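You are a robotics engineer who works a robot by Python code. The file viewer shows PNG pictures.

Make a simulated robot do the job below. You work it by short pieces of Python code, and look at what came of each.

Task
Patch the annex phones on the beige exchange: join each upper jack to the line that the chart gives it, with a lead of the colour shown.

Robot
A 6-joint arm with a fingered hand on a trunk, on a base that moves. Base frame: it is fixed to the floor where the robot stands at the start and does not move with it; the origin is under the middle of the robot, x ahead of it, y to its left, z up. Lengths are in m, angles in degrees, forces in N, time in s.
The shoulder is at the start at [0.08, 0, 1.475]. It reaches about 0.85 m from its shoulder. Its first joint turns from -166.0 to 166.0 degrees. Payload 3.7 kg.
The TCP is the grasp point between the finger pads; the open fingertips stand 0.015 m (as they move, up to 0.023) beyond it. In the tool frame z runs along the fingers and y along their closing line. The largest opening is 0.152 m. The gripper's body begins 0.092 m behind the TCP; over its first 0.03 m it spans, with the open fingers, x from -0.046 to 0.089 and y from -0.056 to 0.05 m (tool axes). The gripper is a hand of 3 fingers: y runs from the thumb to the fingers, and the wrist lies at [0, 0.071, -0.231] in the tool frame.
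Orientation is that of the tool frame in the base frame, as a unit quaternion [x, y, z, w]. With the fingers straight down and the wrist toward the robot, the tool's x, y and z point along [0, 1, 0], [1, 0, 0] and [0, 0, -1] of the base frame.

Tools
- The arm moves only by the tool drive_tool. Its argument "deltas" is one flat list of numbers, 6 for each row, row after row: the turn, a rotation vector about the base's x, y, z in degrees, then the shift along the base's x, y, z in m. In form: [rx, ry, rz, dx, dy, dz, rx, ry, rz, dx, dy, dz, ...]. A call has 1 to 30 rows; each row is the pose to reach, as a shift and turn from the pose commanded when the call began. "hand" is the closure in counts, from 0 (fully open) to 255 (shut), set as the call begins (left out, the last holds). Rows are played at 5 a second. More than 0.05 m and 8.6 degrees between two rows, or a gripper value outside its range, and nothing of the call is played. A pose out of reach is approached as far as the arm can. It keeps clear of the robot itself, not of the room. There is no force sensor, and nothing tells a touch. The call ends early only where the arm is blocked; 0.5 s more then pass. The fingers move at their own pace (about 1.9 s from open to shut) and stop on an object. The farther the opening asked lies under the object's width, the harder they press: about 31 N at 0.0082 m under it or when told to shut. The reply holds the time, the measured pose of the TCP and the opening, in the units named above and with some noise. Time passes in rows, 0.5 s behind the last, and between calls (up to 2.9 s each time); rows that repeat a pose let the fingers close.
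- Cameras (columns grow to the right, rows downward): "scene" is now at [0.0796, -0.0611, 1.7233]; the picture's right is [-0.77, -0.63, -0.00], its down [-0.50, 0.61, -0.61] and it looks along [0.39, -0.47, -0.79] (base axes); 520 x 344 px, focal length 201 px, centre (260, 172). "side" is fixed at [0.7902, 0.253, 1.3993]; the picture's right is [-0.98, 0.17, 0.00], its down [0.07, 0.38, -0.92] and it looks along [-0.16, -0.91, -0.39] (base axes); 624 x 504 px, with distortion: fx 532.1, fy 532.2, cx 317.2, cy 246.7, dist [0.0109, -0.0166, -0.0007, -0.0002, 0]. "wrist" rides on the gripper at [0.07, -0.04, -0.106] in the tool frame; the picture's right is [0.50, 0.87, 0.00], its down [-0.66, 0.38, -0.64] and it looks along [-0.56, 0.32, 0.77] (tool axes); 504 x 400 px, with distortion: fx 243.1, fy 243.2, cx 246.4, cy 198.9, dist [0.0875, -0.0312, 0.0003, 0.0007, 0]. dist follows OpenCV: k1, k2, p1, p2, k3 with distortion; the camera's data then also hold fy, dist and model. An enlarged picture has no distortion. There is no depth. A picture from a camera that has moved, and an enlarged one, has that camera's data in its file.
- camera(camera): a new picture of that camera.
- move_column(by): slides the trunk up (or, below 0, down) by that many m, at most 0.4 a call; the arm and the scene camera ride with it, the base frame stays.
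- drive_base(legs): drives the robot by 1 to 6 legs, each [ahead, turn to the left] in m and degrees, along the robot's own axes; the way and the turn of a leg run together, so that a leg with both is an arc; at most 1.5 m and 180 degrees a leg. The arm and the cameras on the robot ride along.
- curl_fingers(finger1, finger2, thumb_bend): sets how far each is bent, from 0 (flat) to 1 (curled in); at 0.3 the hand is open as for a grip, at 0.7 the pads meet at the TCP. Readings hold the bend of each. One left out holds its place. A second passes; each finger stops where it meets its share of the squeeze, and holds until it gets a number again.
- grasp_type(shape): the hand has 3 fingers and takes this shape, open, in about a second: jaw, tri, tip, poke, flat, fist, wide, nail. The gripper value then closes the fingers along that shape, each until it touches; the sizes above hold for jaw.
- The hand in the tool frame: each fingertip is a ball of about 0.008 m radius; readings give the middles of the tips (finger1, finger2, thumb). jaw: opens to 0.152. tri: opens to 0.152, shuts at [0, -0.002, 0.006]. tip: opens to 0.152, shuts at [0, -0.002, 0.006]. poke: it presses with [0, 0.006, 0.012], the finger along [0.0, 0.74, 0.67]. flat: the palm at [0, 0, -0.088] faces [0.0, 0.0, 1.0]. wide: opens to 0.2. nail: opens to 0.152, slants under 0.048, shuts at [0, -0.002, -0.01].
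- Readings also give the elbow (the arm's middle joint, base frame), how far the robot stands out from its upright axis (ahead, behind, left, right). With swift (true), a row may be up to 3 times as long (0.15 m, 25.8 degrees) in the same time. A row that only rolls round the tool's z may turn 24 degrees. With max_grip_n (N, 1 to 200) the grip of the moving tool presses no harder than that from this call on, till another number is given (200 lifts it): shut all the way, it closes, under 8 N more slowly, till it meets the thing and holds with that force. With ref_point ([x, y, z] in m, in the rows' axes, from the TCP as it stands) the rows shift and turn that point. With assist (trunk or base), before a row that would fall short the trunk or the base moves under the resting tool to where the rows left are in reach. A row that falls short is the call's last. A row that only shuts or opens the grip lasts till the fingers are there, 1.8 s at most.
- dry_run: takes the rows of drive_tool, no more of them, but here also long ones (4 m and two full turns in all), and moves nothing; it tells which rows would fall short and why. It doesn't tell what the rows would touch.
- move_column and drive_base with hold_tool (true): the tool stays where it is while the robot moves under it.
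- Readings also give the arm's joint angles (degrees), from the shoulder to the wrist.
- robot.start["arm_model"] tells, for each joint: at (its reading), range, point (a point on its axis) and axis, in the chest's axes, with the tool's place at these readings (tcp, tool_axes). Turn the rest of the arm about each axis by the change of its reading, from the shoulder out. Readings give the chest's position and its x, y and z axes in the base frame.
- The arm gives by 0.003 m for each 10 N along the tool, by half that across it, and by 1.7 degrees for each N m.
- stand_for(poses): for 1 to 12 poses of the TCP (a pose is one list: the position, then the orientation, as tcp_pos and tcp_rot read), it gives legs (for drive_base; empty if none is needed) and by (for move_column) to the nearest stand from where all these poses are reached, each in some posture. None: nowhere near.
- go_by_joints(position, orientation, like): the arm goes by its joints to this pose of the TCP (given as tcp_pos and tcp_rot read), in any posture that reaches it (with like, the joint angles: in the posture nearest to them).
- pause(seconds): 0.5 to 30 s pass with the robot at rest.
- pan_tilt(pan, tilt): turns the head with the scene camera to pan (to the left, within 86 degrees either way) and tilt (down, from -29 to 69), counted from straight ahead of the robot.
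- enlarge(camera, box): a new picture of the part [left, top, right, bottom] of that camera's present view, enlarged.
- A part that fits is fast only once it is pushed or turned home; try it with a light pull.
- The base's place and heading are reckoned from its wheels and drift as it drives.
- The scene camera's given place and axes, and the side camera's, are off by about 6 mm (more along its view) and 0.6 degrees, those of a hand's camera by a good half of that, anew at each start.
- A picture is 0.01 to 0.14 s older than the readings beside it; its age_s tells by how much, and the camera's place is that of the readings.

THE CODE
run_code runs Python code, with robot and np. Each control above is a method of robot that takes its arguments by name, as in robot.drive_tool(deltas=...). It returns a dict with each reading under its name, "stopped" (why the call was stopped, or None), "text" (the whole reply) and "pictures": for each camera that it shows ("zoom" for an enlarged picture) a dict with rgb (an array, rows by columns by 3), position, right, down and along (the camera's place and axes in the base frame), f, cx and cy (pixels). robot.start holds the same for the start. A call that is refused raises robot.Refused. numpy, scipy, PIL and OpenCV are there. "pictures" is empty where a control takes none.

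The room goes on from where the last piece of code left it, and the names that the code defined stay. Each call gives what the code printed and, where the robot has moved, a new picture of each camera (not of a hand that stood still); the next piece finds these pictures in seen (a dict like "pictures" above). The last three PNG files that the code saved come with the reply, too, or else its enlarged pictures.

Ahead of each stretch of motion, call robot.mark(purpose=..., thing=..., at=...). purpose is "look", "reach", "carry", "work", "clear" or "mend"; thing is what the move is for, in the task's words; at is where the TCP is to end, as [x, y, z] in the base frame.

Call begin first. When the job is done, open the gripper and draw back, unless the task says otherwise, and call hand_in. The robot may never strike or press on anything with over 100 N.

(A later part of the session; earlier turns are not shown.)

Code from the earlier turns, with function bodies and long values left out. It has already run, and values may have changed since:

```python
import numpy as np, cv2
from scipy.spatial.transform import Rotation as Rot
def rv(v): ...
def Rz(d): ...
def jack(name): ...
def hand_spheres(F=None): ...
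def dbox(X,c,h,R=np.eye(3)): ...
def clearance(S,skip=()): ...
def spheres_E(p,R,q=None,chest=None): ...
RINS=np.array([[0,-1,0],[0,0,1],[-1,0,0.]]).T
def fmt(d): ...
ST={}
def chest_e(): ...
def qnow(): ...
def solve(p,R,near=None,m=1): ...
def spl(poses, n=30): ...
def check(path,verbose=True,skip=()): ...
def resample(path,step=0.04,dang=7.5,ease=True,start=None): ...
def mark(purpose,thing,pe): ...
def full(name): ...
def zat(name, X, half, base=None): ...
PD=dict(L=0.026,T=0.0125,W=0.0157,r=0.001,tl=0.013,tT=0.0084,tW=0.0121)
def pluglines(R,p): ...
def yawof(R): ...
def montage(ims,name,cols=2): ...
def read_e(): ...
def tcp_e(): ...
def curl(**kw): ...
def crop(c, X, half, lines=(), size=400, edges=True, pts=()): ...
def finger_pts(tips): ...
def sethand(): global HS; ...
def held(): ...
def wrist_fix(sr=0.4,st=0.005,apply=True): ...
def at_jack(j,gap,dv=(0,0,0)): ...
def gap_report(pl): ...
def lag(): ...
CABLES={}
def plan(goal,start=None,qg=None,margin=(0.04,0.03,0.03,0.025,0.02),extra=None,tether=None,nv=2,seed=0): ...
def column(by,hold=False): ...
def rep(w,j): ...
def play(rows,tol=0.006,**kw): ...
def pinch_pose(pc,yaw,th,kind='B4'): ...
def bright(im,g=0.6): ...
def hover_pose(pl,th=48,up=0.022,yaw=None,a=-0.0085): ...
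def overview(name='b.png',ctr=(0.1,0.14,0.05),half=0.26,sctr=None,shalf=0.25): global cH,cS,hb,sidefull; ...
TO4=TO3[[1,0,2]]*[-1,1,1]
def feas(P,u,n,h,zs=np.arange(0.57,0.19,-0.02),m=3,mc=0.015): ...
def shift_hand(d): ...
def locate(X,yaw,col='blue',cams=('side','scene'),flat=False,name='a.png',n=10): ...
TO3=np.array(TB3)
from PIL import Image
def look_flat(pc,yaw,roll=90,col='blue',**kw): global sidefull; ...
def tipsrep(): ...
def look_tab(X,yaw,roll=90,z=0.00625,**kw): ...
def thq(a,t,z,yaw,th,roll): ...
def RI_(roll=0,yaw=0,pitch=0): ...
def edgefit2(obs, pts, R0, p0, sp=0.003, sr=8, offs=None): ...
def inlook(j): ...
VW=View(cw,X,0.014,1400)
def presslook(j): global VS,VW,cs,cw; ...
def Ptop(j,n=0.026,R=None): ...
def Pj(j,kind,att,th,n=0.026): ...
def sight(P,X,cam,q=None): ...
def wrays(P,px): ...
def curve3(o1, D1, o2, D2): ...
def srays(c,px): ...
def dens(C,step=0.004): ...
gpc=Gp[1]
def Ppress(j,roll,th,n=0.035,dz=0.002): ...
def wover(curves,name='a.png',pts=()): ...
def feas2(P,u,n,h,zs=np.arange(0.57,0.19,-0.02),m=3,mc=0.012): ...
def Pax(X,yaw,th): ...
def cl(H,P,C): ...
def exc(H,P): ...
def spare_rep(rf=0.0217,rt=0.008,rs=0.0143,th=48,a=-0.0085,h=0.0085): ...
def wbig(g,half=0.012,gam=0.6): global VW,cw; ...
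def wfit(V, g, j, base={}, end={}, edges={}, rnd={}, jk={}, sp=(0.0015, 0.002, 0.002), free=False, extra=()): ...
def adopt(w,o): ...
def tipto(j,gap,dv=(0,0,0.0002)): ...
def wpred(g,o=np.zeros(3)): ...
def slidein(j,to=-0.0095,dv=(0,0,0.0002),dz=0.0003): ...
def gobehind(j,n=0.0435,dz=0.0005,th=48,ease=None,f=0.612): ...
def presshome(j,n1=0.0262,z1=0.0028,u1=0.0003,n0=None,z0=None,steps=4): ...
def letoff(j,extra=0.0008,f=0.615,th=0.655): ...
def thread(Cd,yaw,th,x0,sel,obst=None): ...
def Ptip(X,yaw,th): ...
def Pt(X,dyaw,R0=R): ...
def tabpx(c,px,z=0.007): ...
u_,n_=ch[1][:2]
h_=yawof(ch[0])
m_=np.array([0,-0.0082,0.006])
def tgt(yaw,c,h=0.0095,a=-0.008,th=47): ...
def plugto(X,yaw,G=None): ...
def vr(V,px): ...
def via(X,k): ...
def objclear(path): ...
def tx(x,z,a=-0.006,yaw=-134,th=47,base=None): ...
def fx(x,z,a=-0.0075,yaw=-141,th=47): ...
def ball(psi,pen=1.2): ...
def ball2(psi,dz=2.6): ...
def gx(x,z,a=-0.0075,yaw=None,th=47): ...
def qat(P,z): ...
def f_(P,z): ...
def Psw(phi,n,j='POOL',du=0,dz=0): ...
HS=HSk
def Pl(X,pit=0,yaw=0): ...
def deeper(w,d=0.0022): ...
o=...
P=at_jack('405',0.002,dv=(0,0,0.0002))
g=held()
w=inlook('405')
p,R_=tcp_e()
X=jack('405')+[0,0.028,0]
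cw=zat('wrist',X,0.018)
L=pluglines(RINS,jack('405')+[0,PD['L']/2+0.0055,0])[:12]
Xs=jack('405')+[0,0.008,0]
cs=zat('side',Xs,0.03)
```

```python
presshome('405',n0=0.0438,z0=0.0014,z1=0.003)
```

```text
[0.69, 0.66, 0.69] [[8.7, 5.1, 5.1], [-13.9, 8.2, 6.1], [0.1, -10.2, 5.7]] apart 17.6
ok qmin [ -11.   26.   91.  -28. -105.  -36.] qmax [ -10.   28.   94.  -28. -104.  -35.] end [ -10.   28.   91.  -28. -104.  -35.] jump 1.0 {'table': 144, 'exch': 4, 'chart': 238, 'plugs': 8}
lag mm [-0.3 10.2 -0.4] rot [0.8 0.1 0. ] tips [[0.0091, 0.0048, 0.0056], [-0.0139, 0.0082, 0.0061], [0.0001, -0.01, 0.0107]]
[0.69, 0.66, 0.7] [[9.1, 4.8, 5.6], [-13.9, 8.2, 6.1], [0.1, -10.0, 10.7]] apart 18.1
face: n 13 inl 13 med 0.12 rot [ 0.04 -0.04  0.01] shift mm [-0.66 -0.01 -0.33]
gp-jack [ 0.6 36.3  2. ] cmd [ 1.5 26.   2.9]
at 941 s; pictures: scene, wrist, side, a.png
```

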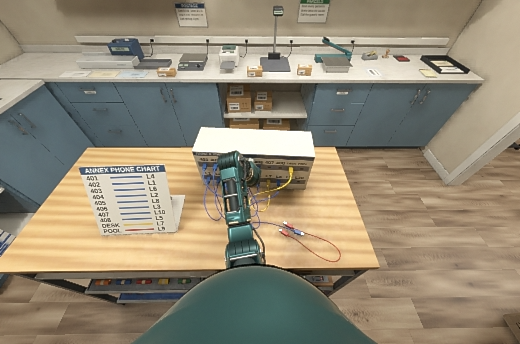

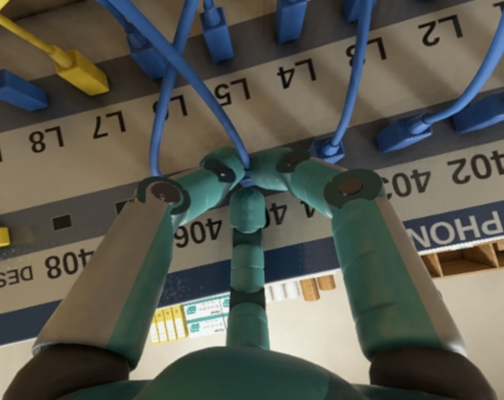

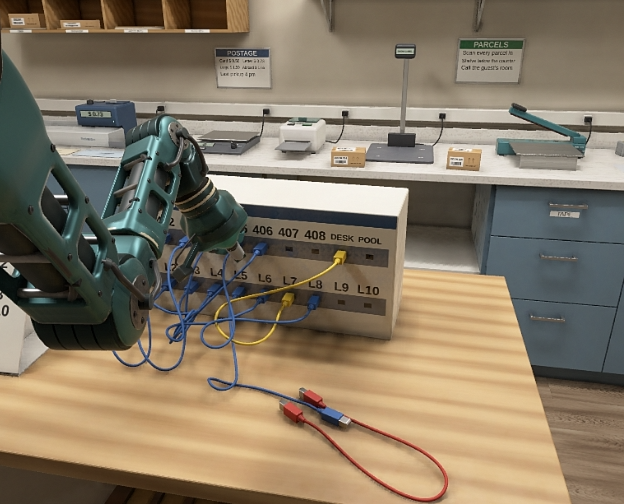

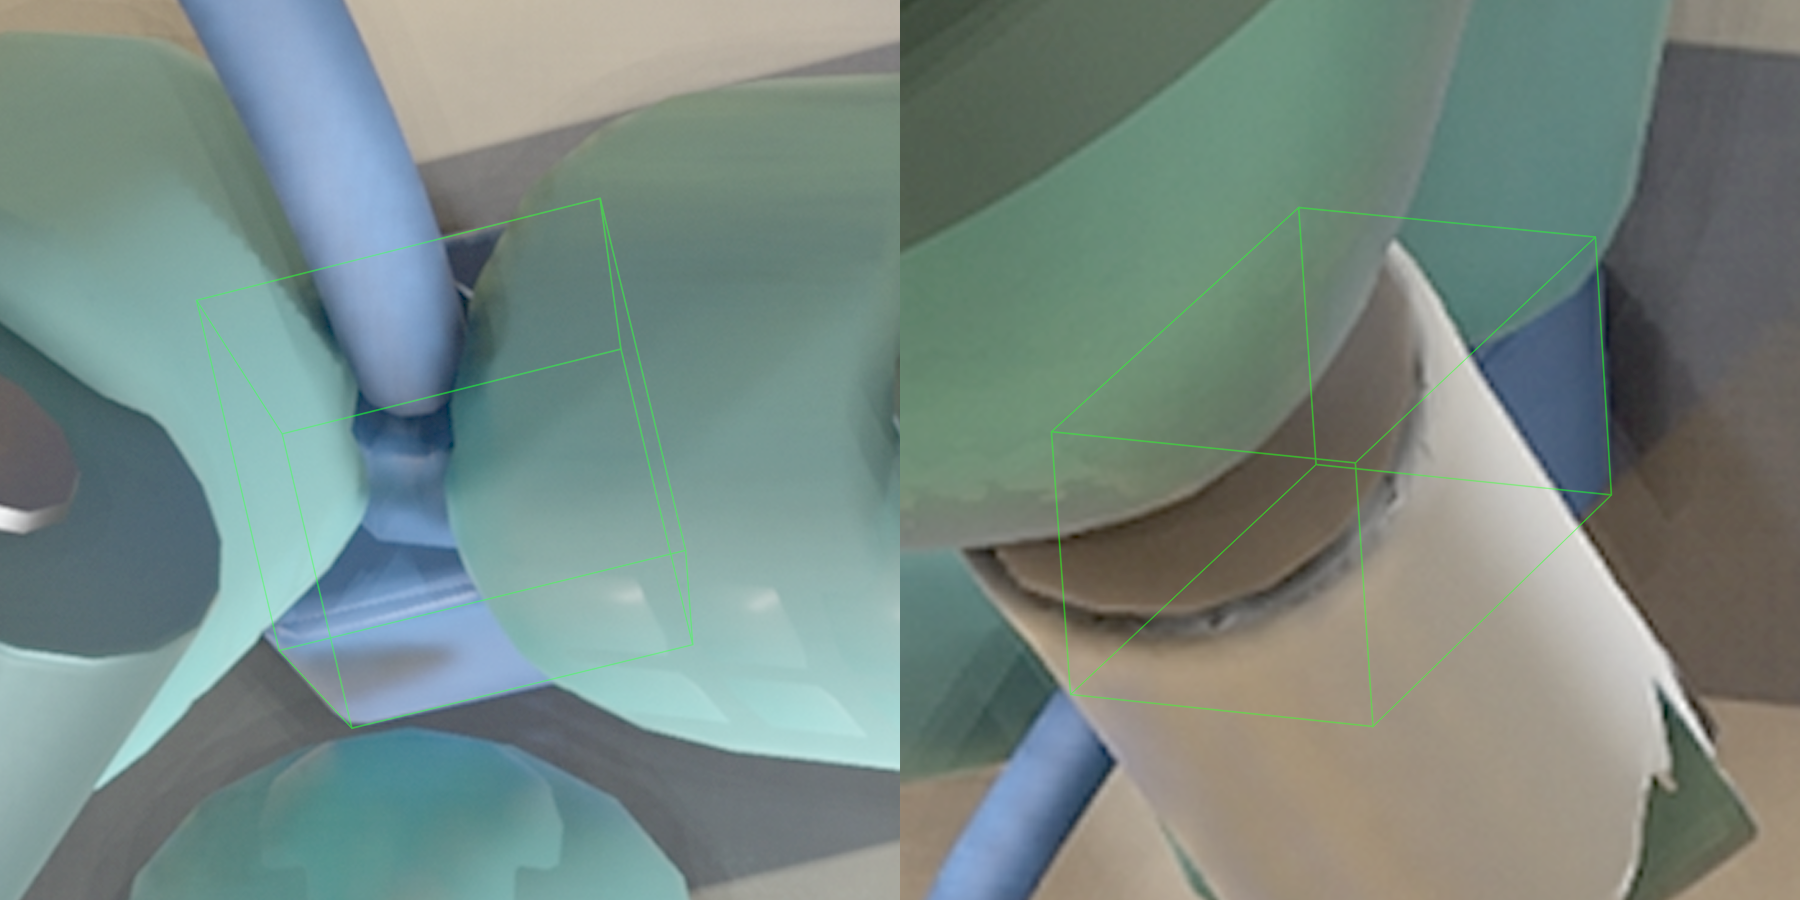

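```python
letoff('405')
overview('b.png',ctr=(0.12,0.17,0.05),half=0.22,shalf=0.22)
plE=locate(np.array([0.05,0.22,0.006]),161,cams=('side','scene'),flat=True,name='a.png')
plR1=locate(np.array([0.105,0.226,0.007]),-31,'red',name=None); plR2=locate(np.array([0.085,0.192,0.007]),-31,'red',name=None)
HSk=HS.copy(); HS=hand_spheres(finger_pts(TO4)); zs=np.arange(0.57,0.19,-0.02)
for th in (36,42,48):
    print('E',th,[(y,feas2(pinch_pose(plE[1]+[0,0,0.003],y,th),u_,n_,h_,m=1)) for y in (161,171,181,191,201,211)])
for th in (44,48): print('R1',th,feas2(pinch_pose(plR1[1]+[0,0,0.003],yawof(plR1[0])-4,th),u_,n_,h_,m=1),'R2',feas2(pinch_pose(plR2[1]+[0,0,0.003],yawof(plR2[0])-4,th),u_,n_,h_,m=1))
HS=hand_spheres(finger_pts(TO3))
for th in (42,48): print('E B3',th,[(y,feas2(pinch_pose(plE[1]+[0,0,0.003],y,th,'B3'),u_,n_,h_,m=1)) for y in (161,181)],'408 B3 top',feas2(Pj('408','B3','top',th),u_,n_,h_,m=1))
HS=HSk
```

```text
lag mm [ 1.9 -0.1 -0.4] rot [0.2 0.  0.2] tips [[0.0085, 0.0048, 0.0047], [-0.0139, 0.0082, 0.0061], [-0.0003, -0.0118, 0.0043]]
face: n 42 inl 42 med 0.28 rot [-0.06 -0.09  0.15] shift mm [-0.43  5.28  1.81]
score 124.6 med 0.57 [0.0504 0.2203 0.0066] yaw 161.7 tilt [90.8  0.8 -0.8] off [[0.0, -0.0, -0.1], [-0.8, 1.7, 0.6]]
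score 135.3 med 0.82 [0.1041 0.2285 0.0084] yaw -30.9 tilt [ 1.6 -0.1  0. ] off [[0.0, -0.0, -0.3], [-1.6, 0.8, -2.7]]
score 115.1 med 0.89 [0.0854 0.193  0.0072] yaw -29.0 tilt [ 1.6 -0.3  0. ] off [[0.0, 0.0, 0.1], [-1.1, -1.3, -3.9]]
E 36 [(161, '57-57(140)'), (171, '  .  (155)'), (181, '  .  (166)'), (191, '  .  (174)'), (201, '  .  (182)'), (211, '57-57(190)')]
E 42 [(161, '57-57(134)'), (171, '57-57(152)'), (181, '57-57(166)'), (191, '57-57(174)'), (201, '57-57(184)'), (211, '55-57(191)')]
E 48 [(161, '57-57(129)'), (171, '57-57(149)'), (181, '57-57(166)'), (191, '57-57(175)'), (201, '55-57(185)'), (211, '53-57(192)')]
R1 44 37-57(203) R2 35-57(167)
R1 48 35-57(205) R2 33-57(169)
E B3 42 [(161, '35-57(100)'), (181, '37-57(113)')] 408 B3 top 51-57(2)
E B3 48 [(161, '35-57(96)'), (181, '35-57(113)')] 408 B3 top 49-57(5)
at 943 s; pictures: scene, wrist, side, b.png, a.png
```

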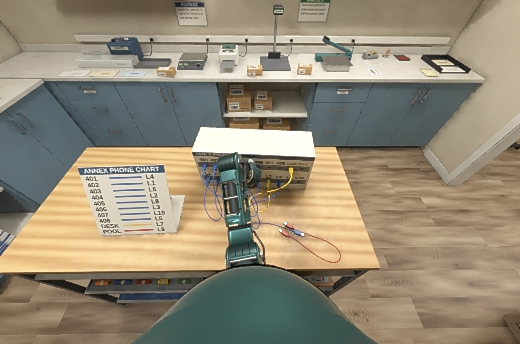

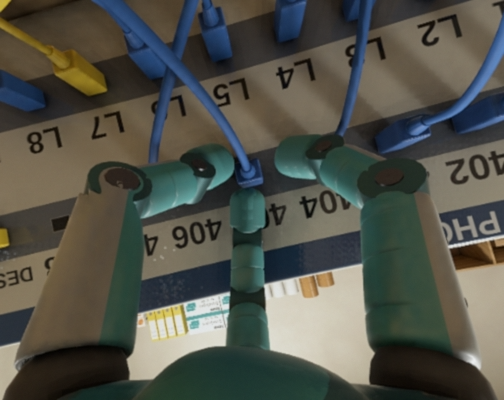

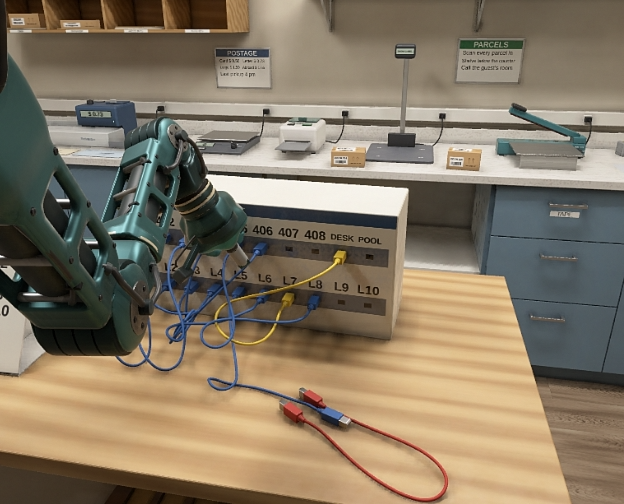

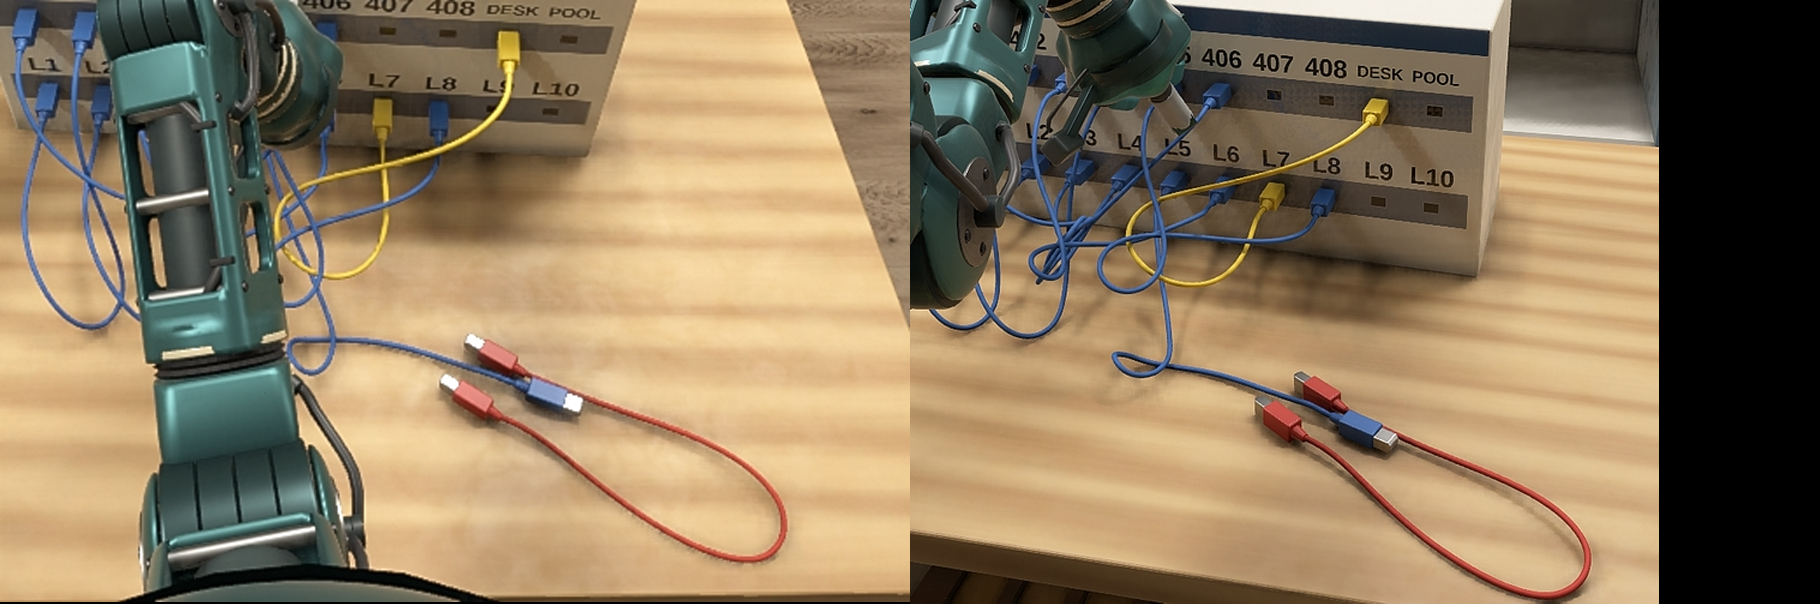

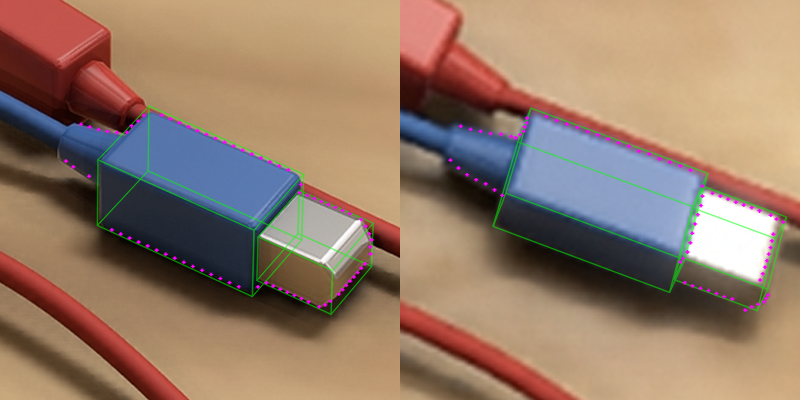

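```python
import types
names=[k for k,v in globals().items() if isinstance(v,types.FunctionType)]
overview(name='a.png',ctr=(0.1,0.16,0.03),half=0.26,shalf=0.25)
c,c2=None,None
X=np.array([0.08,0.21,0.01])
c=zat('side',X,0.09); Image.fromarray(bright(c.rgb,0.8)).resize((1300,int(1300*c.rgb.shape[0]/c.rgb.shape[1])),Image.LANCZOS).save('b.png')
c2=zat('scene',X,0.11); Image.fromarray(bright(c2.rgb,0.8)).resize((1200,int(1200*c2.rgb.shape[0]/c2.rgb.shape[1])),Image.LANCZOS).save('c.png')
print(tcp_e(), qnow(), chest_e()[1])
```

```text
face: n 42 inl 42 med 0.28 rot [-0.06 -0.09  0.15] shift mm [-0.42  5.29  1.8 ]
(array([0.2687, 0.0385, 0.1623]), array([[ 0.6805,  0.726 ,  0.099 ],
       [ 0.5381, -0.4033, -0.7402],
       [-0.4974,  0.5569, -0.6651]])) [ -10.4   26.6   93.6  -27.8 -105.   -35.9] [0.1922 0.6761 0.5419]
at 943 s; pictures: a.png, b.png, c.png
```

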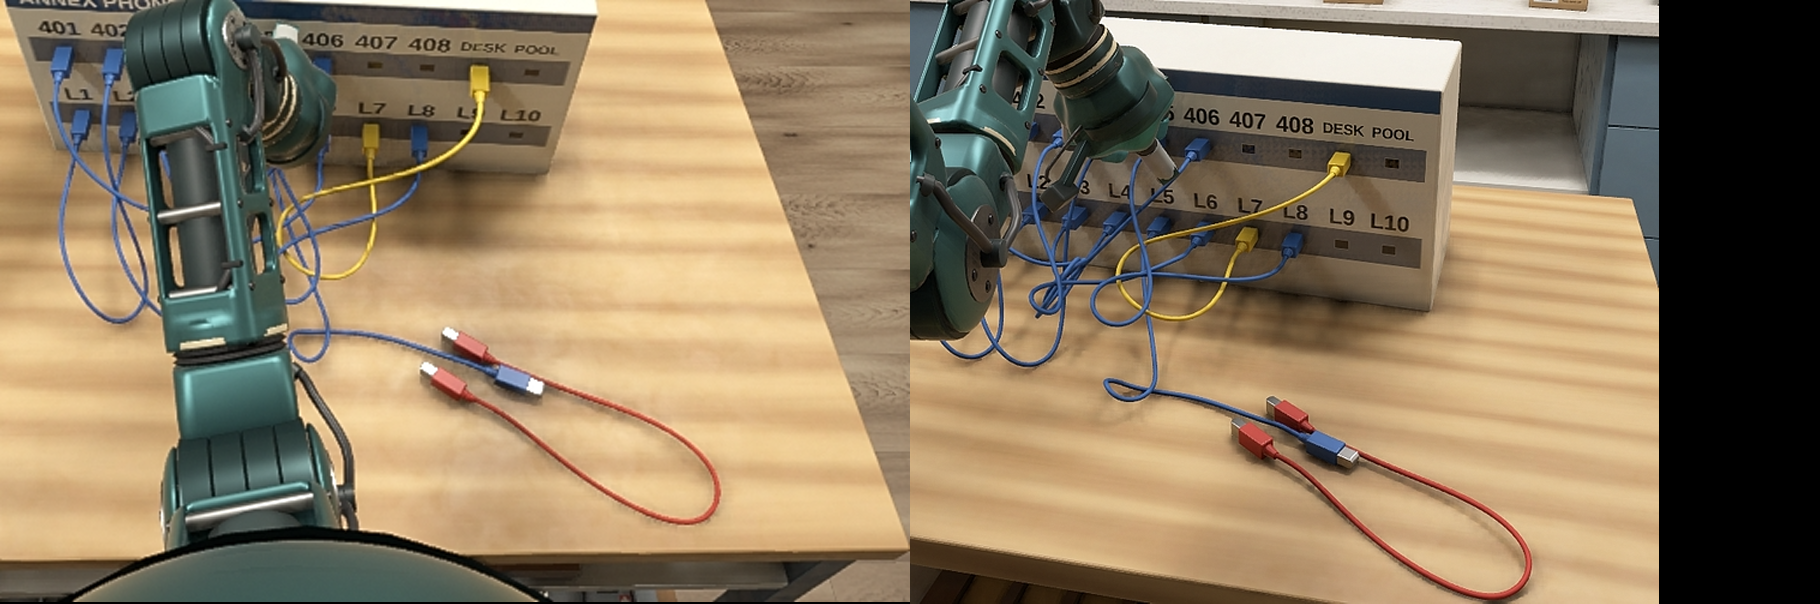

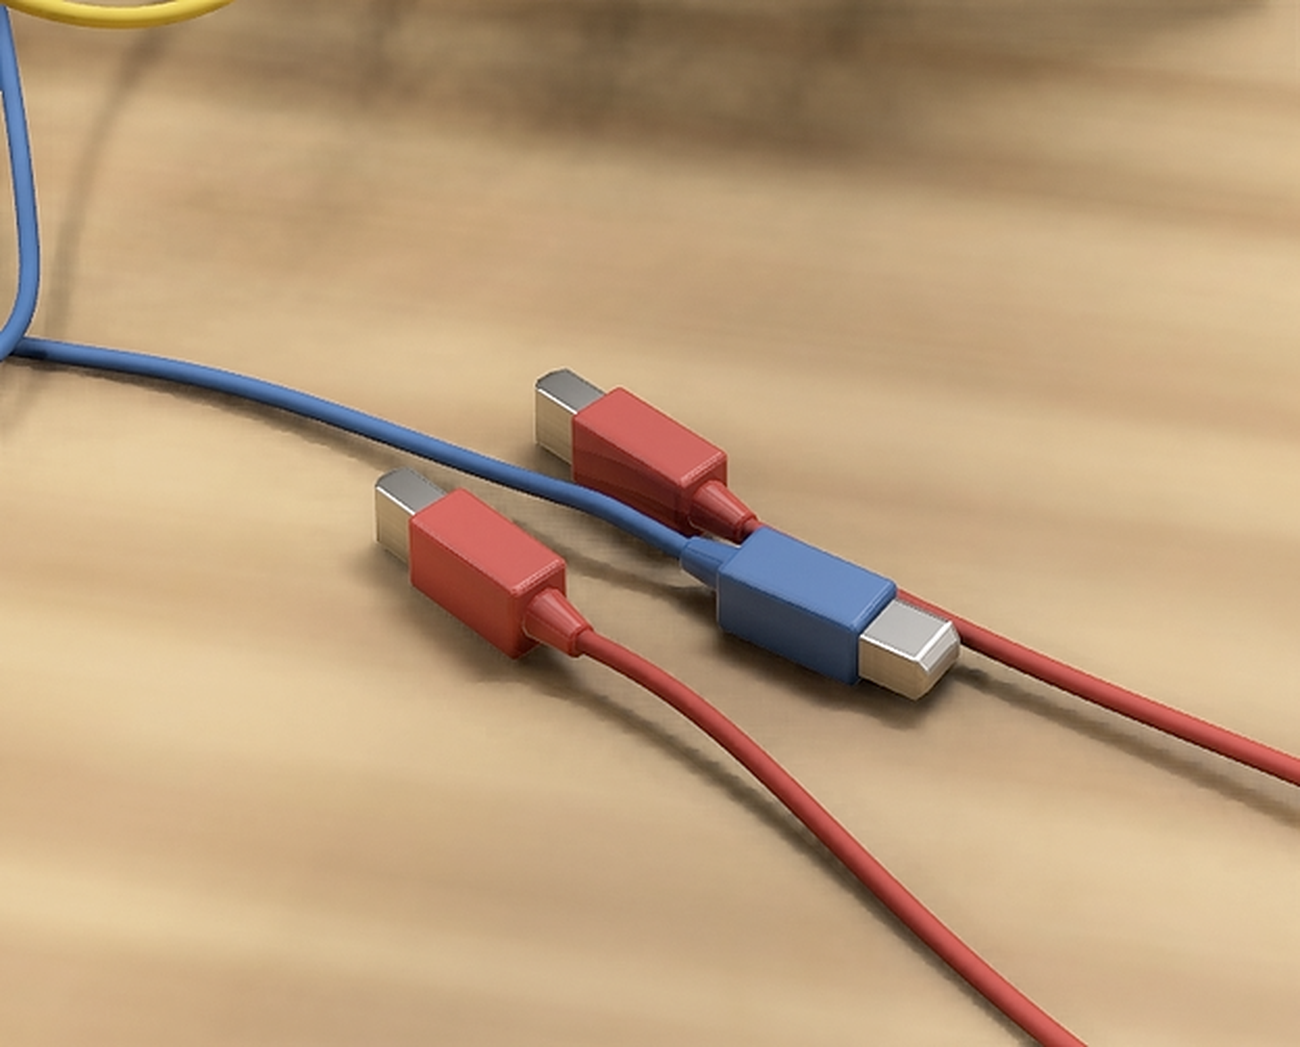

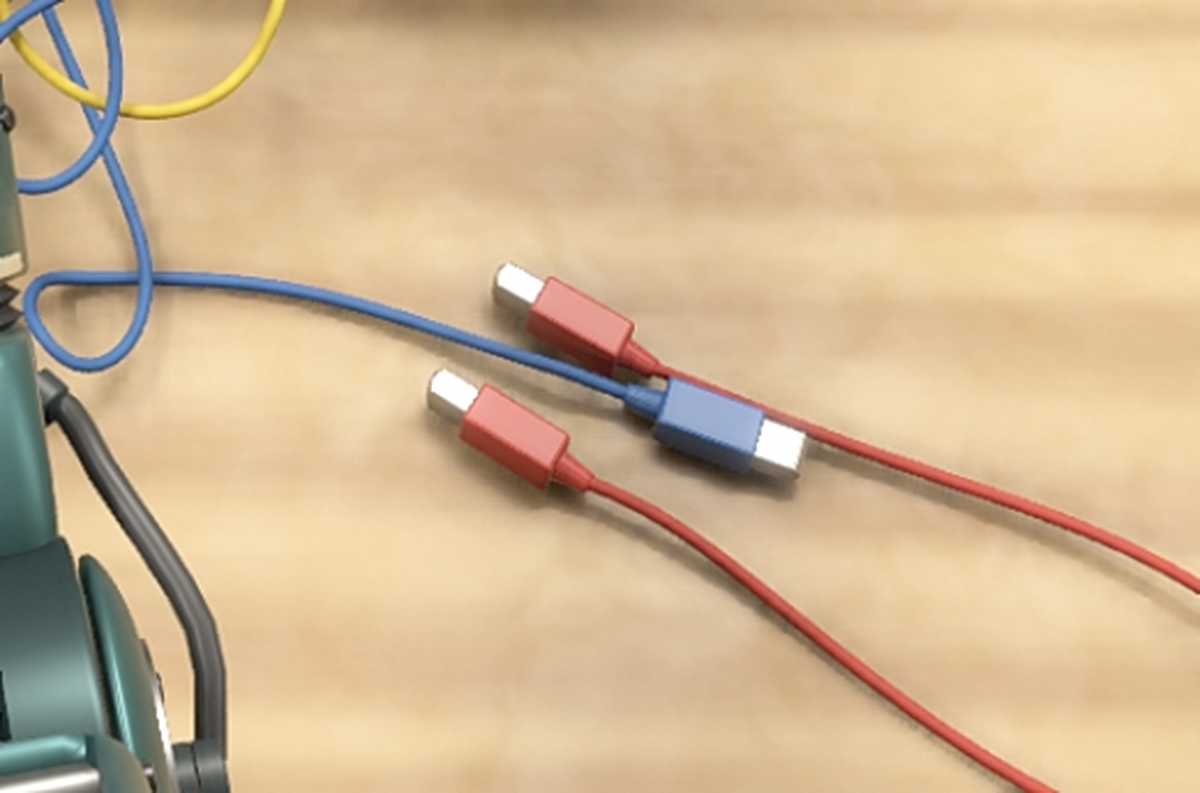

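```python
sidefull=full('side')
plE=locate(plE[1],161.7,'blue',flat=True,name=None); plR1=locate(plR1[1],-31,'red',name=None); plR2=locate(plR2[1],-29,'red',name=None)
def pbox(pl,S):
    R,p=pl; y=yawof(R); edge=abs(R[2,2])>0.7; hw,hh=((PD['T'],PD['W']) if edge else (PD['W'],PD['T']))
    Rp=Rz(y); d=[dbox(S[:,:3],p,np.array([PD['L'],hw,hh])/2,Rp),dbox(S[:,:3],p+Rp[:,0]*0.02,np.array([0.0064,0.005,0.005]),Rp),dbox(S[:,:3],p-Rp[:,0]*0.0195,np.array([0.006,0.003,0.003]),Rp)]
    d=np.min(d,0)-S[:,3]; return round(1e3*d.min(),1),int(d.argmin())
def graspP(pl,kind,th,yaw,a=-0.008,h=0.0104,c=0.0006):
    R,p=pl; Rp=Rz(yawof(R)); edge=abs(R[2,2])>0.7; hh=(PD['W'] if edge else PD['T'])/2; ht=(PD['T'] if edge else PD['W'])/2; sg=-1 if kind=='B4' else 1
    Rt=pinch_pose([0,0,0],yaw,th,kind)[1]; return (p+Rp@[a,sg*(ht+0.0073+c),h-hh]-Rt@m_,Rt)
TO4=np.array([[0.0255,0.0152,0.0070],[-0.0139,0.0082,0.0061],[0,-0.0082,0.006]]); TO3m=TO4[[1,0,2]]*[-1,1,1]
for kind,T in(('B4',TO4),('B3',TO3m)):
    H_=hand_spheres(finger_pts(T))
    for th in(36,42,48):
        for dy in(-20,-10,0,10,20):
            P=graspP(plE,kind,th,161.7+dy); S=np.c_[H_[:,:3]@P[1].T+P[0],H_[:,3]]
            print(kind,th,dy,'R1',pbox(plR1,S),'R2',pbox(plR2,S),'table',round(1e3*(S[:,2]-S[:,3]).min(),1),int((S[:,2]-S[:,3]).argmin()),feas(P,u_,n_,h_,np.arange(0.575,0.3,-0.02),m=1))
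```

```text
score 124.9 med 0.6 [0.0504 0.2203 0.0066] yaw 161.7 tilt [90.6  0.8 -0.8] off [[0.0, -0.0, -0.1], [-0.8, 1.7, 0.6]]
score 135.3 med 0.85 [0.1041 0.2286 0.0085] yaw -30.9 tilt [ 1.7 -0.1  0. ] off [[0.0, -0.0, -0.3], [-1.6, 0.9, -2.7]]
score 114.9 med 0.85 [0.0854 0.193  0.0072] yaw -28.9 tilt [ 1.4 -0.4  0. ] off [[0.0, 0.0, 0.1], [-1.0, -1.2, -3.7]]
B4 36 -20 R1 (np.float64(-4.7), 36) R2 (np.float64(10.3), 10) table 1.9 11 55-57
B4 36 -10 R1 (np.float64(-4.2), 36) R2 (np.float64(5.2), 11) table 1.9 11 57-57
B4 36 0 R1 (np.float64(-4.9), 36) R2 (np.float64(0.4), 11) table 1.9 11 57-57
B4 36 10 R1 (np.float64(-4.9), 36) R2 (np.float64(-3.3), 10) table 1.9 11   .  
B4 36 20 R1 (np.float64(-3.9), 36) R2 (np.float64(-7.3), 10) table 1.9 11   .  
B4 42 -20 R1 (np.float64(-6.9), 35) R2 (np.float64(9.8), 10) table 1.6 11 55-57
B4 42 -10 R1 (np.float64(-6.9), 35) R2 (np.float64(5.3), 11) table 1.6 11 55-57
B4 42 0 R1 (np.float64(-6.9), 35) R2 (np.float64(0.5), 11) table 1.6 11 57-57
B4 42 10 R1 (np.float64(-6.7), 36) R2 (np.float64(-3.9), 10) table 1.6 11 57-57
B4 42 20 R1 (np.float64(-5.7), 36) R2 (np.float64(-8.3), 10) table 1.6 11 57-57
B4 48 -20 R1 (np.float64(-9.9), 35) R2 (np.float64(9.4), 10) table 1.4 11 53-55
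B4 48 -10 R1 (np.float64(-9.9), 35) R2 (np.float64(5.4), 11) table 1.4 11 55-57
B4 48 0 R1 (np.float64(-9.9), 35) R2 (np.float64(0.6), 11) table 1.4 11 55-57
B4 48 10 R1 (np.float64(-8.7), 36) R2 (np.float64(-4.2), 10) table 1.4 11 57-57
B4 48 20 R1 (np.float64(-7.3), 36) R2 (np.float64(-9.1), 10) table 1.4 11 57-57
B3 36 -20 R1 (np.float64(-5.0), 24) R2 (np.float64(0.5), 39) table 1.9 25 37-57
B3 36 -10 R1 (np.float64(-3.2), 22) R2 (np.float64(0.5), 39) table 1.9 25 37-57
B3 36 0 R1 (np.float64(-1.4), 24) R2 (np.float64(-1.7), 36) table 1.9 25 37-57
B3 36 10 R1 (np.float64(3.0), 22) R2 (np.float64(-4.9), 36) table 1.9 25 37-57
B3 36 20 R1 (np.float64(9.3), 22) R2 (np.float64(-7.5), 36) table 1.9 25 37-57
B3 42 -20 R1 (np.float64(-5.8), 22) R2 (np.float64(0.5), 39) table 1.6 25 35-57
B3 42 -10 R1 (np.float64(-5.2), 22) R2 (np.float64(0.5), 38) table 1.6 25 35-57
B3 42 0 R1 (np.float64(-2.3), 24) R2 (np.float64(-2.3), 36) table 1.6 25 35-57
B3 42 10 R1 (np.float64(1.0), 22) R2 (np.float64(-5.8), 36) table 1.6 25 35-57
B3 42 20 R1 (np.float64(7.6), 22) R2 (np.float64(-9.2), 36) table 1.6 25 35-57
B3 48 -20 R1 (np.float64(-7.6), 22) R2 (np.float64(0.5), 39) table 1.4 25 35-55
B3 48 -10 R1 (np.float64(-7.2), 22) R2 (np.float64(0.2), 38) table 1.4 25 35-57
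B3 48 0 R1 (np.float64(-3.4), 22) R2 (np.float64(-2.4), 36) table 1.4 25 35-57
B3 48 10 R1 (np.float64(-0.9), 22) R2 (np.float64(-6.0), 36) table 1.4 25 35-57
B3 48 20 R1 (np.float64(6.1), 22) R2 (np.float64(-9.8), 36) table 1.4 25 35-57
at 943 s; pictures: 4304_zoom.png, 4305_zoom.png, 4306_zoom.png
```

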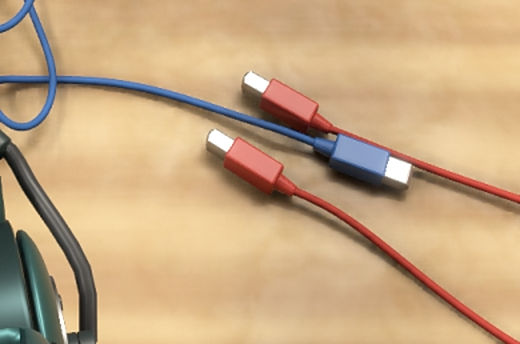

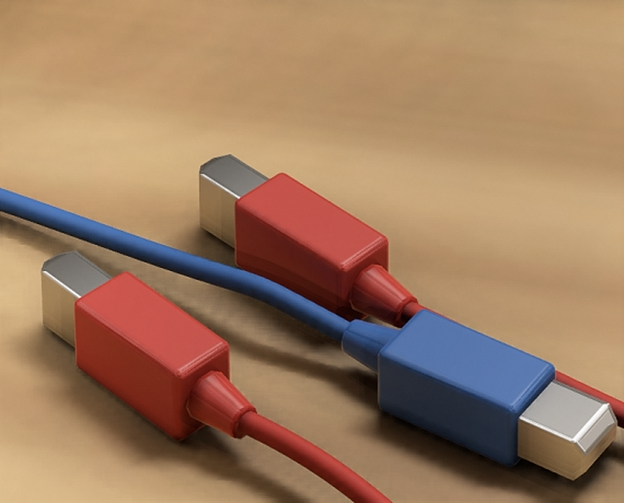

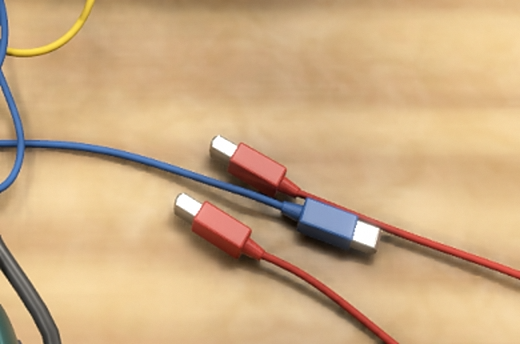

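```python
H4=hand_spheres(finger_pts(TO4))
for nm,pl_,oth in(('R2',plR2,(plE,plR1)),('R1',plR1,(plE,plR2))):
    for th in(42,48):
        for dy in(-15,-5,5):
            P=graspP(pl_,'B4',th,yawof(pl_[0])+dy); S=np.c_[H4[:,:3]@P[1].T+P[0],H4[:,3]]
            print(nm,th,dy,[pbox(o,S) for o in oth],feas(P,u_,n_,h_,np.arange(0.575,0.28,-0.02),m=1))
zs=np.arange(0.575,0.28,-0.02)
for X in((0.05,0.22),(0.05,0.17),(0.08,0.13),(0.02,0.2),(0.1,0.17)):
    print(X,[ (y,feas(pinch_pose([X[0],X[1],0.01],y,48),u_,n_,h_,zs,m=2)) for y in(150,165,180,195,210,225,240,255)])
print('L9',[feas2(Pj('L9','B4','side',th),u_,n_,h_,np.arange(0.57,0.2,-0.01)) for th in(48,52)],'408',feas2(Pj('408','B4','top',48),u_,n_,h_))
print('407 side',feas2(Pj('407','B4','side',48),u_,n_,h_),[fmt(clearance(spheres_E(*Pj('407','B4','side',th,n=0.035)))) for th in (48,56)])
```

```text
R2 42 -15 [(np.float64(9.4), 10), (np.float64(-6.1), 8)] 35-57
R2 42 -5 [(np.float64(5.1), 10), (np.float64(-2.8), 8)] 35-57
R2 42 5 [(np.float64(-0.0), 11), (np.float64(1.5), 8)] 35-57
R2 48 -15 [(np.float64(8.9), 10), (np.float64(-7.9), 8)] 33-57
R2 48 -5 [(np.float64(4.7), 10), (np.float64(-2.9), 8)] 33-57
R2 48 5 [(np.float64(0.1), 11), (np.float64(0.6), 8)] 33-57
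R1 42 -15 [(np.float64(-5.0), 36), (np.float64(8.6), 36)] 37-57
R1 42 -5 [(np.float64(-5.9), 36), (np.float64(5.1), 36)] 37-57
R1 42 5 [(np.float64(-4.9), 36), (np.float64(1.9), 36)] 37-57
R1 48 -15 [(np.float64(-5.9), 36), (np.float64(8.2), 36)] 35-57
R1 48 -5 [(np.float64(-7.3), 36), (np.float64(4.6), 36)] 35-57
R1 48 5 [(np.float64(-6.2), 36), (np.float64(1.2), 36)] 35-57
(0.05, 0.22) [(150, '55-57'), (165, '57-57'), (180, '57-57'), (195, '55-57'), (210, '53-57'), (225, '49-57'), (240, '43-57'), (255, '39-57')]
(0.05, 0.17) [(150, '49-49'), (165, '53-55'), (180, '53-57'), (195, '53-57'), (210, '51-57'), (225, '47-57'), (240, '43-57'), (255, '39-57')]
(0.08, 0.13) [(150, '  .  '), (165, '  .  '), (180, '51-55'), (195, '53-57'), (210, '51-57'), (225, '47-57'), (240, '43-57'), (255, '39-57')]
(0.02, 0.2) [(150, '53-53'), (165, '55-57'), (180, '55-57'), (195, '55-57'), (210, '51-57'), (225, '47-57'), (240, '41-57'), (255, '39-57')]
(0.1, 0.17) [(150, '49-49'), (165, '53-55'), (180, '55-57'), (195, '55-57'), (210, '53-57'), (225, '49-57'), (240, '45-57'), (255, '41-57')]
L9 ['31-39(3)', '33-42(5)'] 408 47-57(3)
407 side 33-55(3) [{'table': 96, 'exch': 12, 'chart': 379, 'plugs': 4}, {'table': 96, 'exch': 15, 'chart': 362, 'plugs': 7}]
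at 943 s; pictures: none, as the robot has not moved
```

```python
ST['what']='red lead'
Ph=hover_pose(plR2,th=48,up=0.034,yaw=-32)
dz=0.365-chest_e()[1][2]
Pi=(Ph[0]+[0,0,-dz],Ph[1]); p,R=tcp_e()
print(Pi[0],solve(*Pi))
mid=(0.5*(p+Pi[0])+[0.01,0.015,0.035],rv(Rot.from_matrix(Pi[1]@R.T).as_rotvec()*0.45)@R)
path=spl([(p+[0,0.010,0.012],R),(p+[-0.008,0.032,0.04],R),mid,Pi])
ok,b=check(path); print(ok)
```

```text
[0.0688 0.192  0.2265] [  40.4733   24.5675  113.9103   20.705  -112.507  -118.9422]
LIMIT qmin [ -11.   19.   94.  -30. -117. -119.] qmax [  40.   27.  125.   21. -106.  -36.] end [  40.   25.  114.   21. -113. -119.] jump 1.0 {'table': 143, 'exch': 17, 'chart': 232, 'plugs': 1}
False
at 943 s; pictures: none, as the robot has not moved
```

```python
CABLES.pop('Y',None); CABLES.pop('E',None)
dz1=0.385-chest_e()[1][2]
Pi=(Ph[0]+[0,0,-dz1],Ph[1])
ex=[(p+[0,0.010,0.012],R),(p+[-0.008,0.030,0.034],R)]
pp=plan(Pi,start=ex[-1])
path=list(spl(ex,n=8))+pp
ok,b=check(path); print(ok); print(np.array([x[0] for x in pp[::7]]).round(3))
print(feas(Ph,u_,n_,h_,np.arange(0.57,0.28,-0.01),m=2), qat(Ph,0.385), qat(Pj('L9','B4','side',48),0.385), qat(Pj('L9','B4','side',48),0.36),qat(Pj('L9','B4','side',48),0.34))
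```

```text
plan len 0.23 clear(table,exch,chart,plugs,cables) [172.  45. 238.  37.  33.] mid [172.  56. 280.  43.  38.] tcp lo [0.07 0.07 0.19] hi [0.26 0.19 0.21]
ok qmin [ -11.   22.   95.  -30. -114. -120.] qmax [  40.   27.  114.   20. -106.  -36.] end [  40.   22.  112.   20. -109. -120.] jump 1.2 {'table': 143, 'exch': 17, 'chart': 232, 'plugs': 1}
True
[[0.258 0.069 0.196]
 [0.239 0.077 0.194]
 [0.22  0.086 0.193]
 [0.201 0.097 0.194]
 [0.181 0.11  0.195]
 [0.161 0.123 0.196]
 [0.142 0.137 0.198]
 [0.122 0.151 0.2  ]
 [0.103 0.166 0.202]
 [0.083 0.181 0.205]]
37-57 [  40.4725   22.4399  112.2011   20.1977 -108.9116 -120.3744] [ 38.979   48.0958  30.7453  60.7295 -99.0381 -59.9943] [  38.9797   45.3928   41.9429   62.192  -103.1038  -52.3923] [  38.9803   44.5377   48.048    63.3831 -105.5068  -47.5747]
at 943 s; pictures: none, as the robot has not moved
```

```python
mark('reach','red lead: first plug',Ph[0])
play(resample(path,0.04,7.5))
column(0.378-chest_e()[1][2])
print(tcp_e()[0],read_e()[0],Ph[0],chest_e()[1],qnow())
curl(finger1=0.612,finger2=0.668,thumb_bend=0.70); sethand(); tipsrep()
pl,off=look_flat(plR2[1],yawof(plR2[0]),roll=0,col='red')
cw=zat('wrist',plR2[1],0.06); Image.fromarray(bright(cw.rgb,0.7)).resize((1260,1000),Image.LANCZOS).save('b.png')
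```

```text
[0.0688 0.192  0.0421] [0.0676 0.193  0.0436] [0.0688 0.192  0.0495] [0.192  0.6749 0.3804] [  40.6   22.2  112.3   20.  -108.9 -120.8]
[0.61, 0.66, 0.7] [[21.6, 13.0, 6.6], [-13.9, 8.2, 6.1], [0.1, -8.5, 6.1]] apart 30.4
score 49.4 [0.0858 0.1931 0.0067] yaw -30.0 tilt [-1.3  3.4  0. ] off [[-0.0, -0.0, 0.0], [-0.0, 0.2, 0.3]]
tips (a,t,z) [[-13.9, 15.4, 34.0], [0.7, -13.2, 49.9], [-13.7, -15.0, 33.7]]
at 949 s; pictures: scene, wrist, side, a.png, b.png
```

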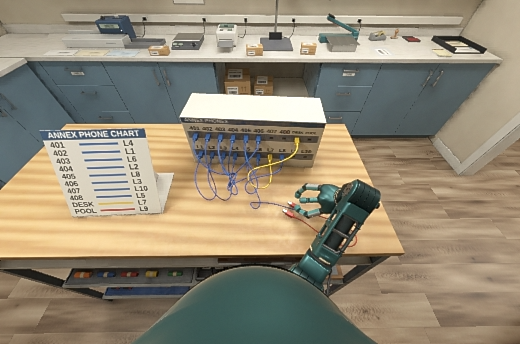

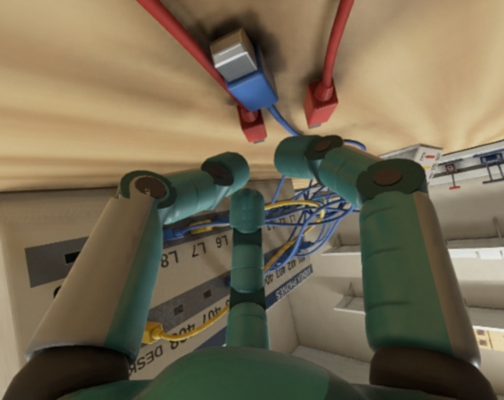

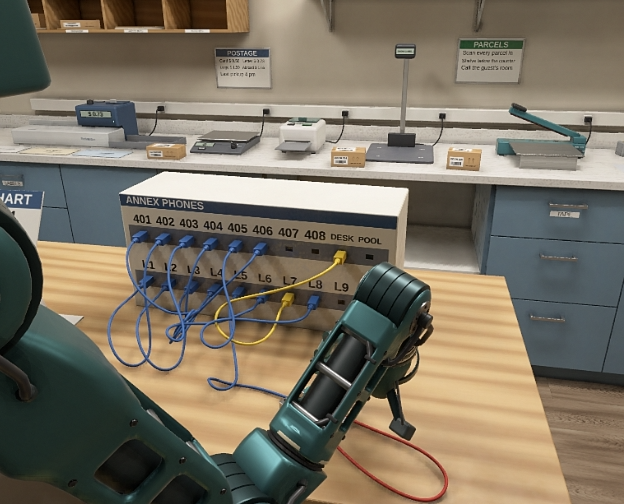

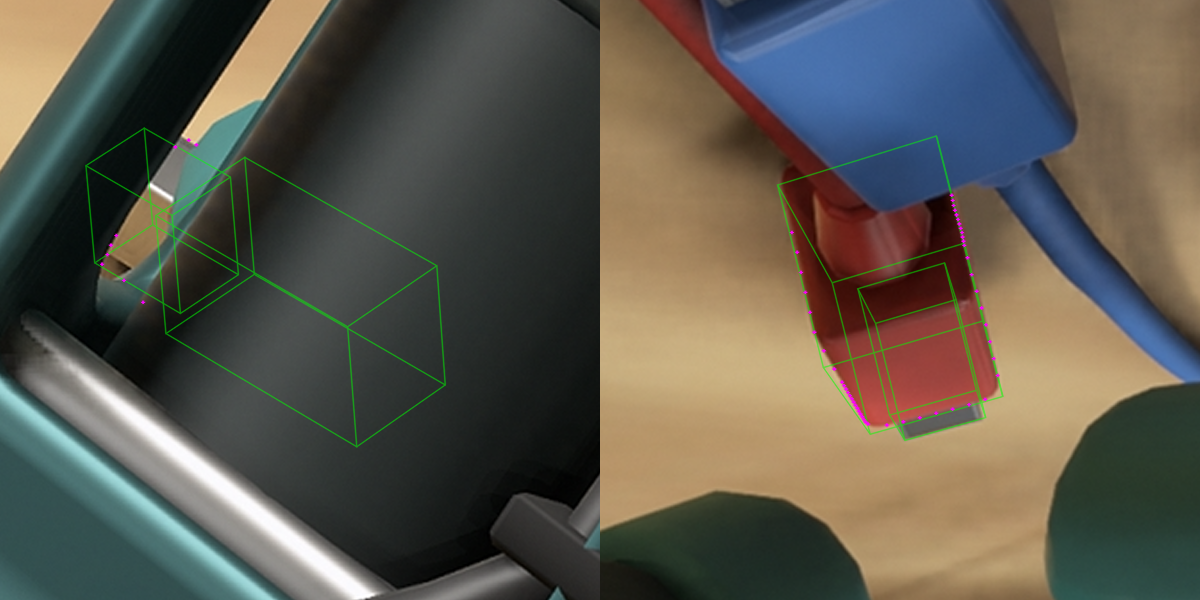

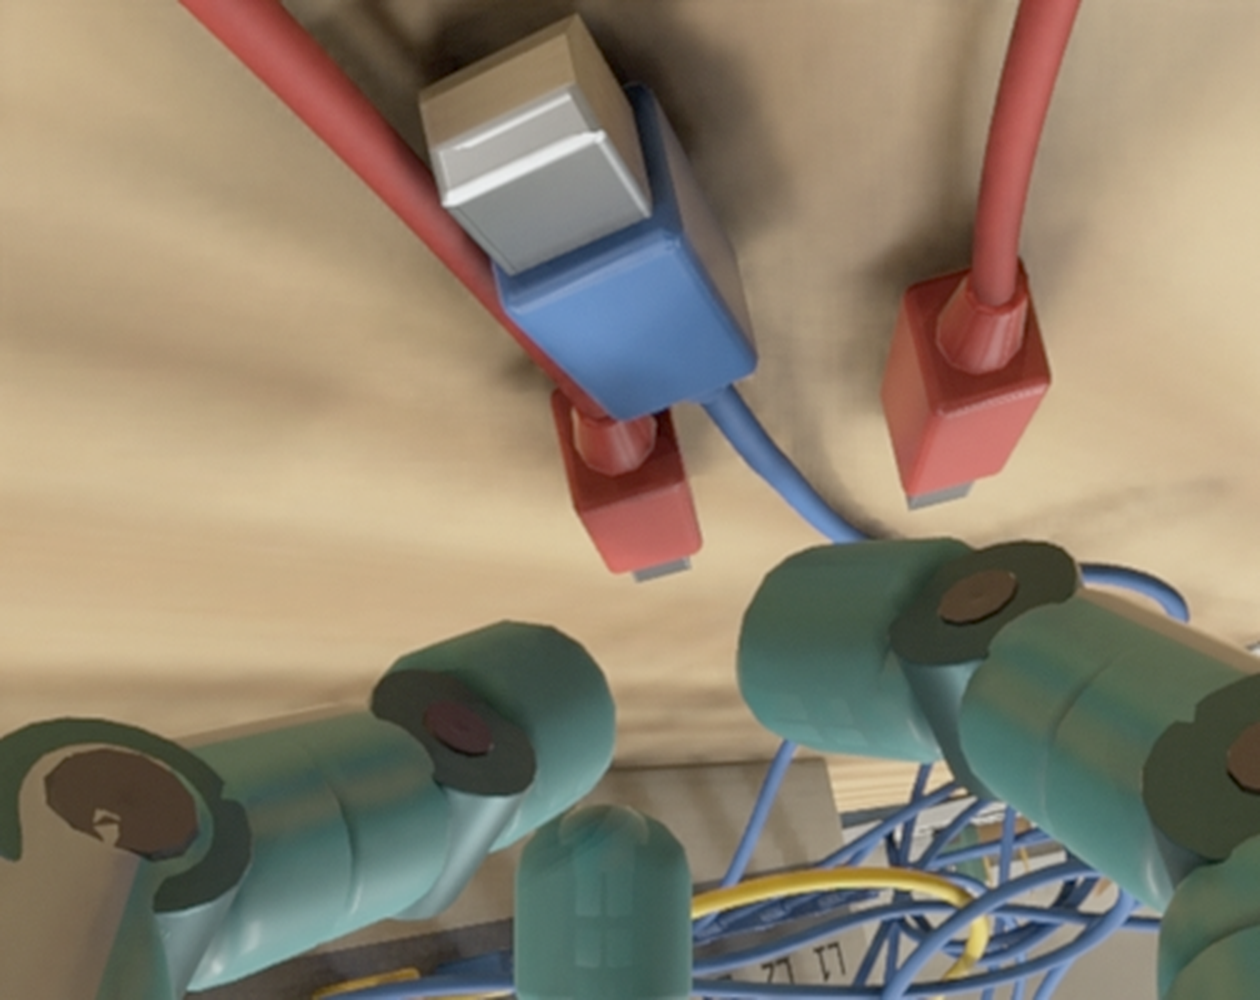

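```python
shift_hand(off)
pl=(Rz(-29.5),np.array([0.0856,0.1931,0.00715])); Rp=Rz(-29.5)
Pg=tgt(-33,0.0011,h=0.0105,a=-0.008,th=48)
p,R=tcp_e(); d=Pg[0]-p; print(d)
v=Rot.from_matrix(Pg[1]@R.T).as_rotvec()
rows=[(p+d*[k,k,s],rv(v*k)@R) for k,s in((0.8,0.25),(1,0.55),(1,0.8),(1,1))]
S=spheres_E(*Pg); print(pbox(plE,S),pbox(plR1,S))
assert check(rows)[0]
mark('reach','red lead: first plug',Pg[0])
play(rows); lag(); gap_report(pl)
cw=zat('wrist',pl[1],0.035); Image.fromarray(bright(cw.rgb,0.6)).resize((1260,1000),Image.LANCZOS).save('a.png')
c2=zat('scene',pl[1],0.06); Image.fromarray(bright(c2.rgb,0.8)).resize((1040,688),Image.LANCZOS).save('b.png')
```

```text
[ 0.0049 -0.0028 -0.0235]
(np.float64(1.2), 10) (np.float64(-0.7), 8)
ok qmin [  40.   19.  111.   19. -108. -121.] qmax [  40.   21.  112.   19. -104. -120.] end [  40.   19.  111.   19. -104. -121.] jump 1.3 {'table': 2, 'exch': 165, 'chart': 437, 'plugs': 137}
lag mm [-0.6 -0.  -0.1] rot [0.3 0.1 0.2] tips [[0.0216, 0.013, 0.0066], [-0.0139, 0.0082, 0.0061], [0.0001, -0.0085, 0.0061]]
balls (a,t,height) mm  left [-7.5 15.6 10.5] right [ -8.1 -14.8  10.2] tucked [  6.4 -13.3  26.4]
at 950 s; pictures: scene, wrist, side, a.png, b.png
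```

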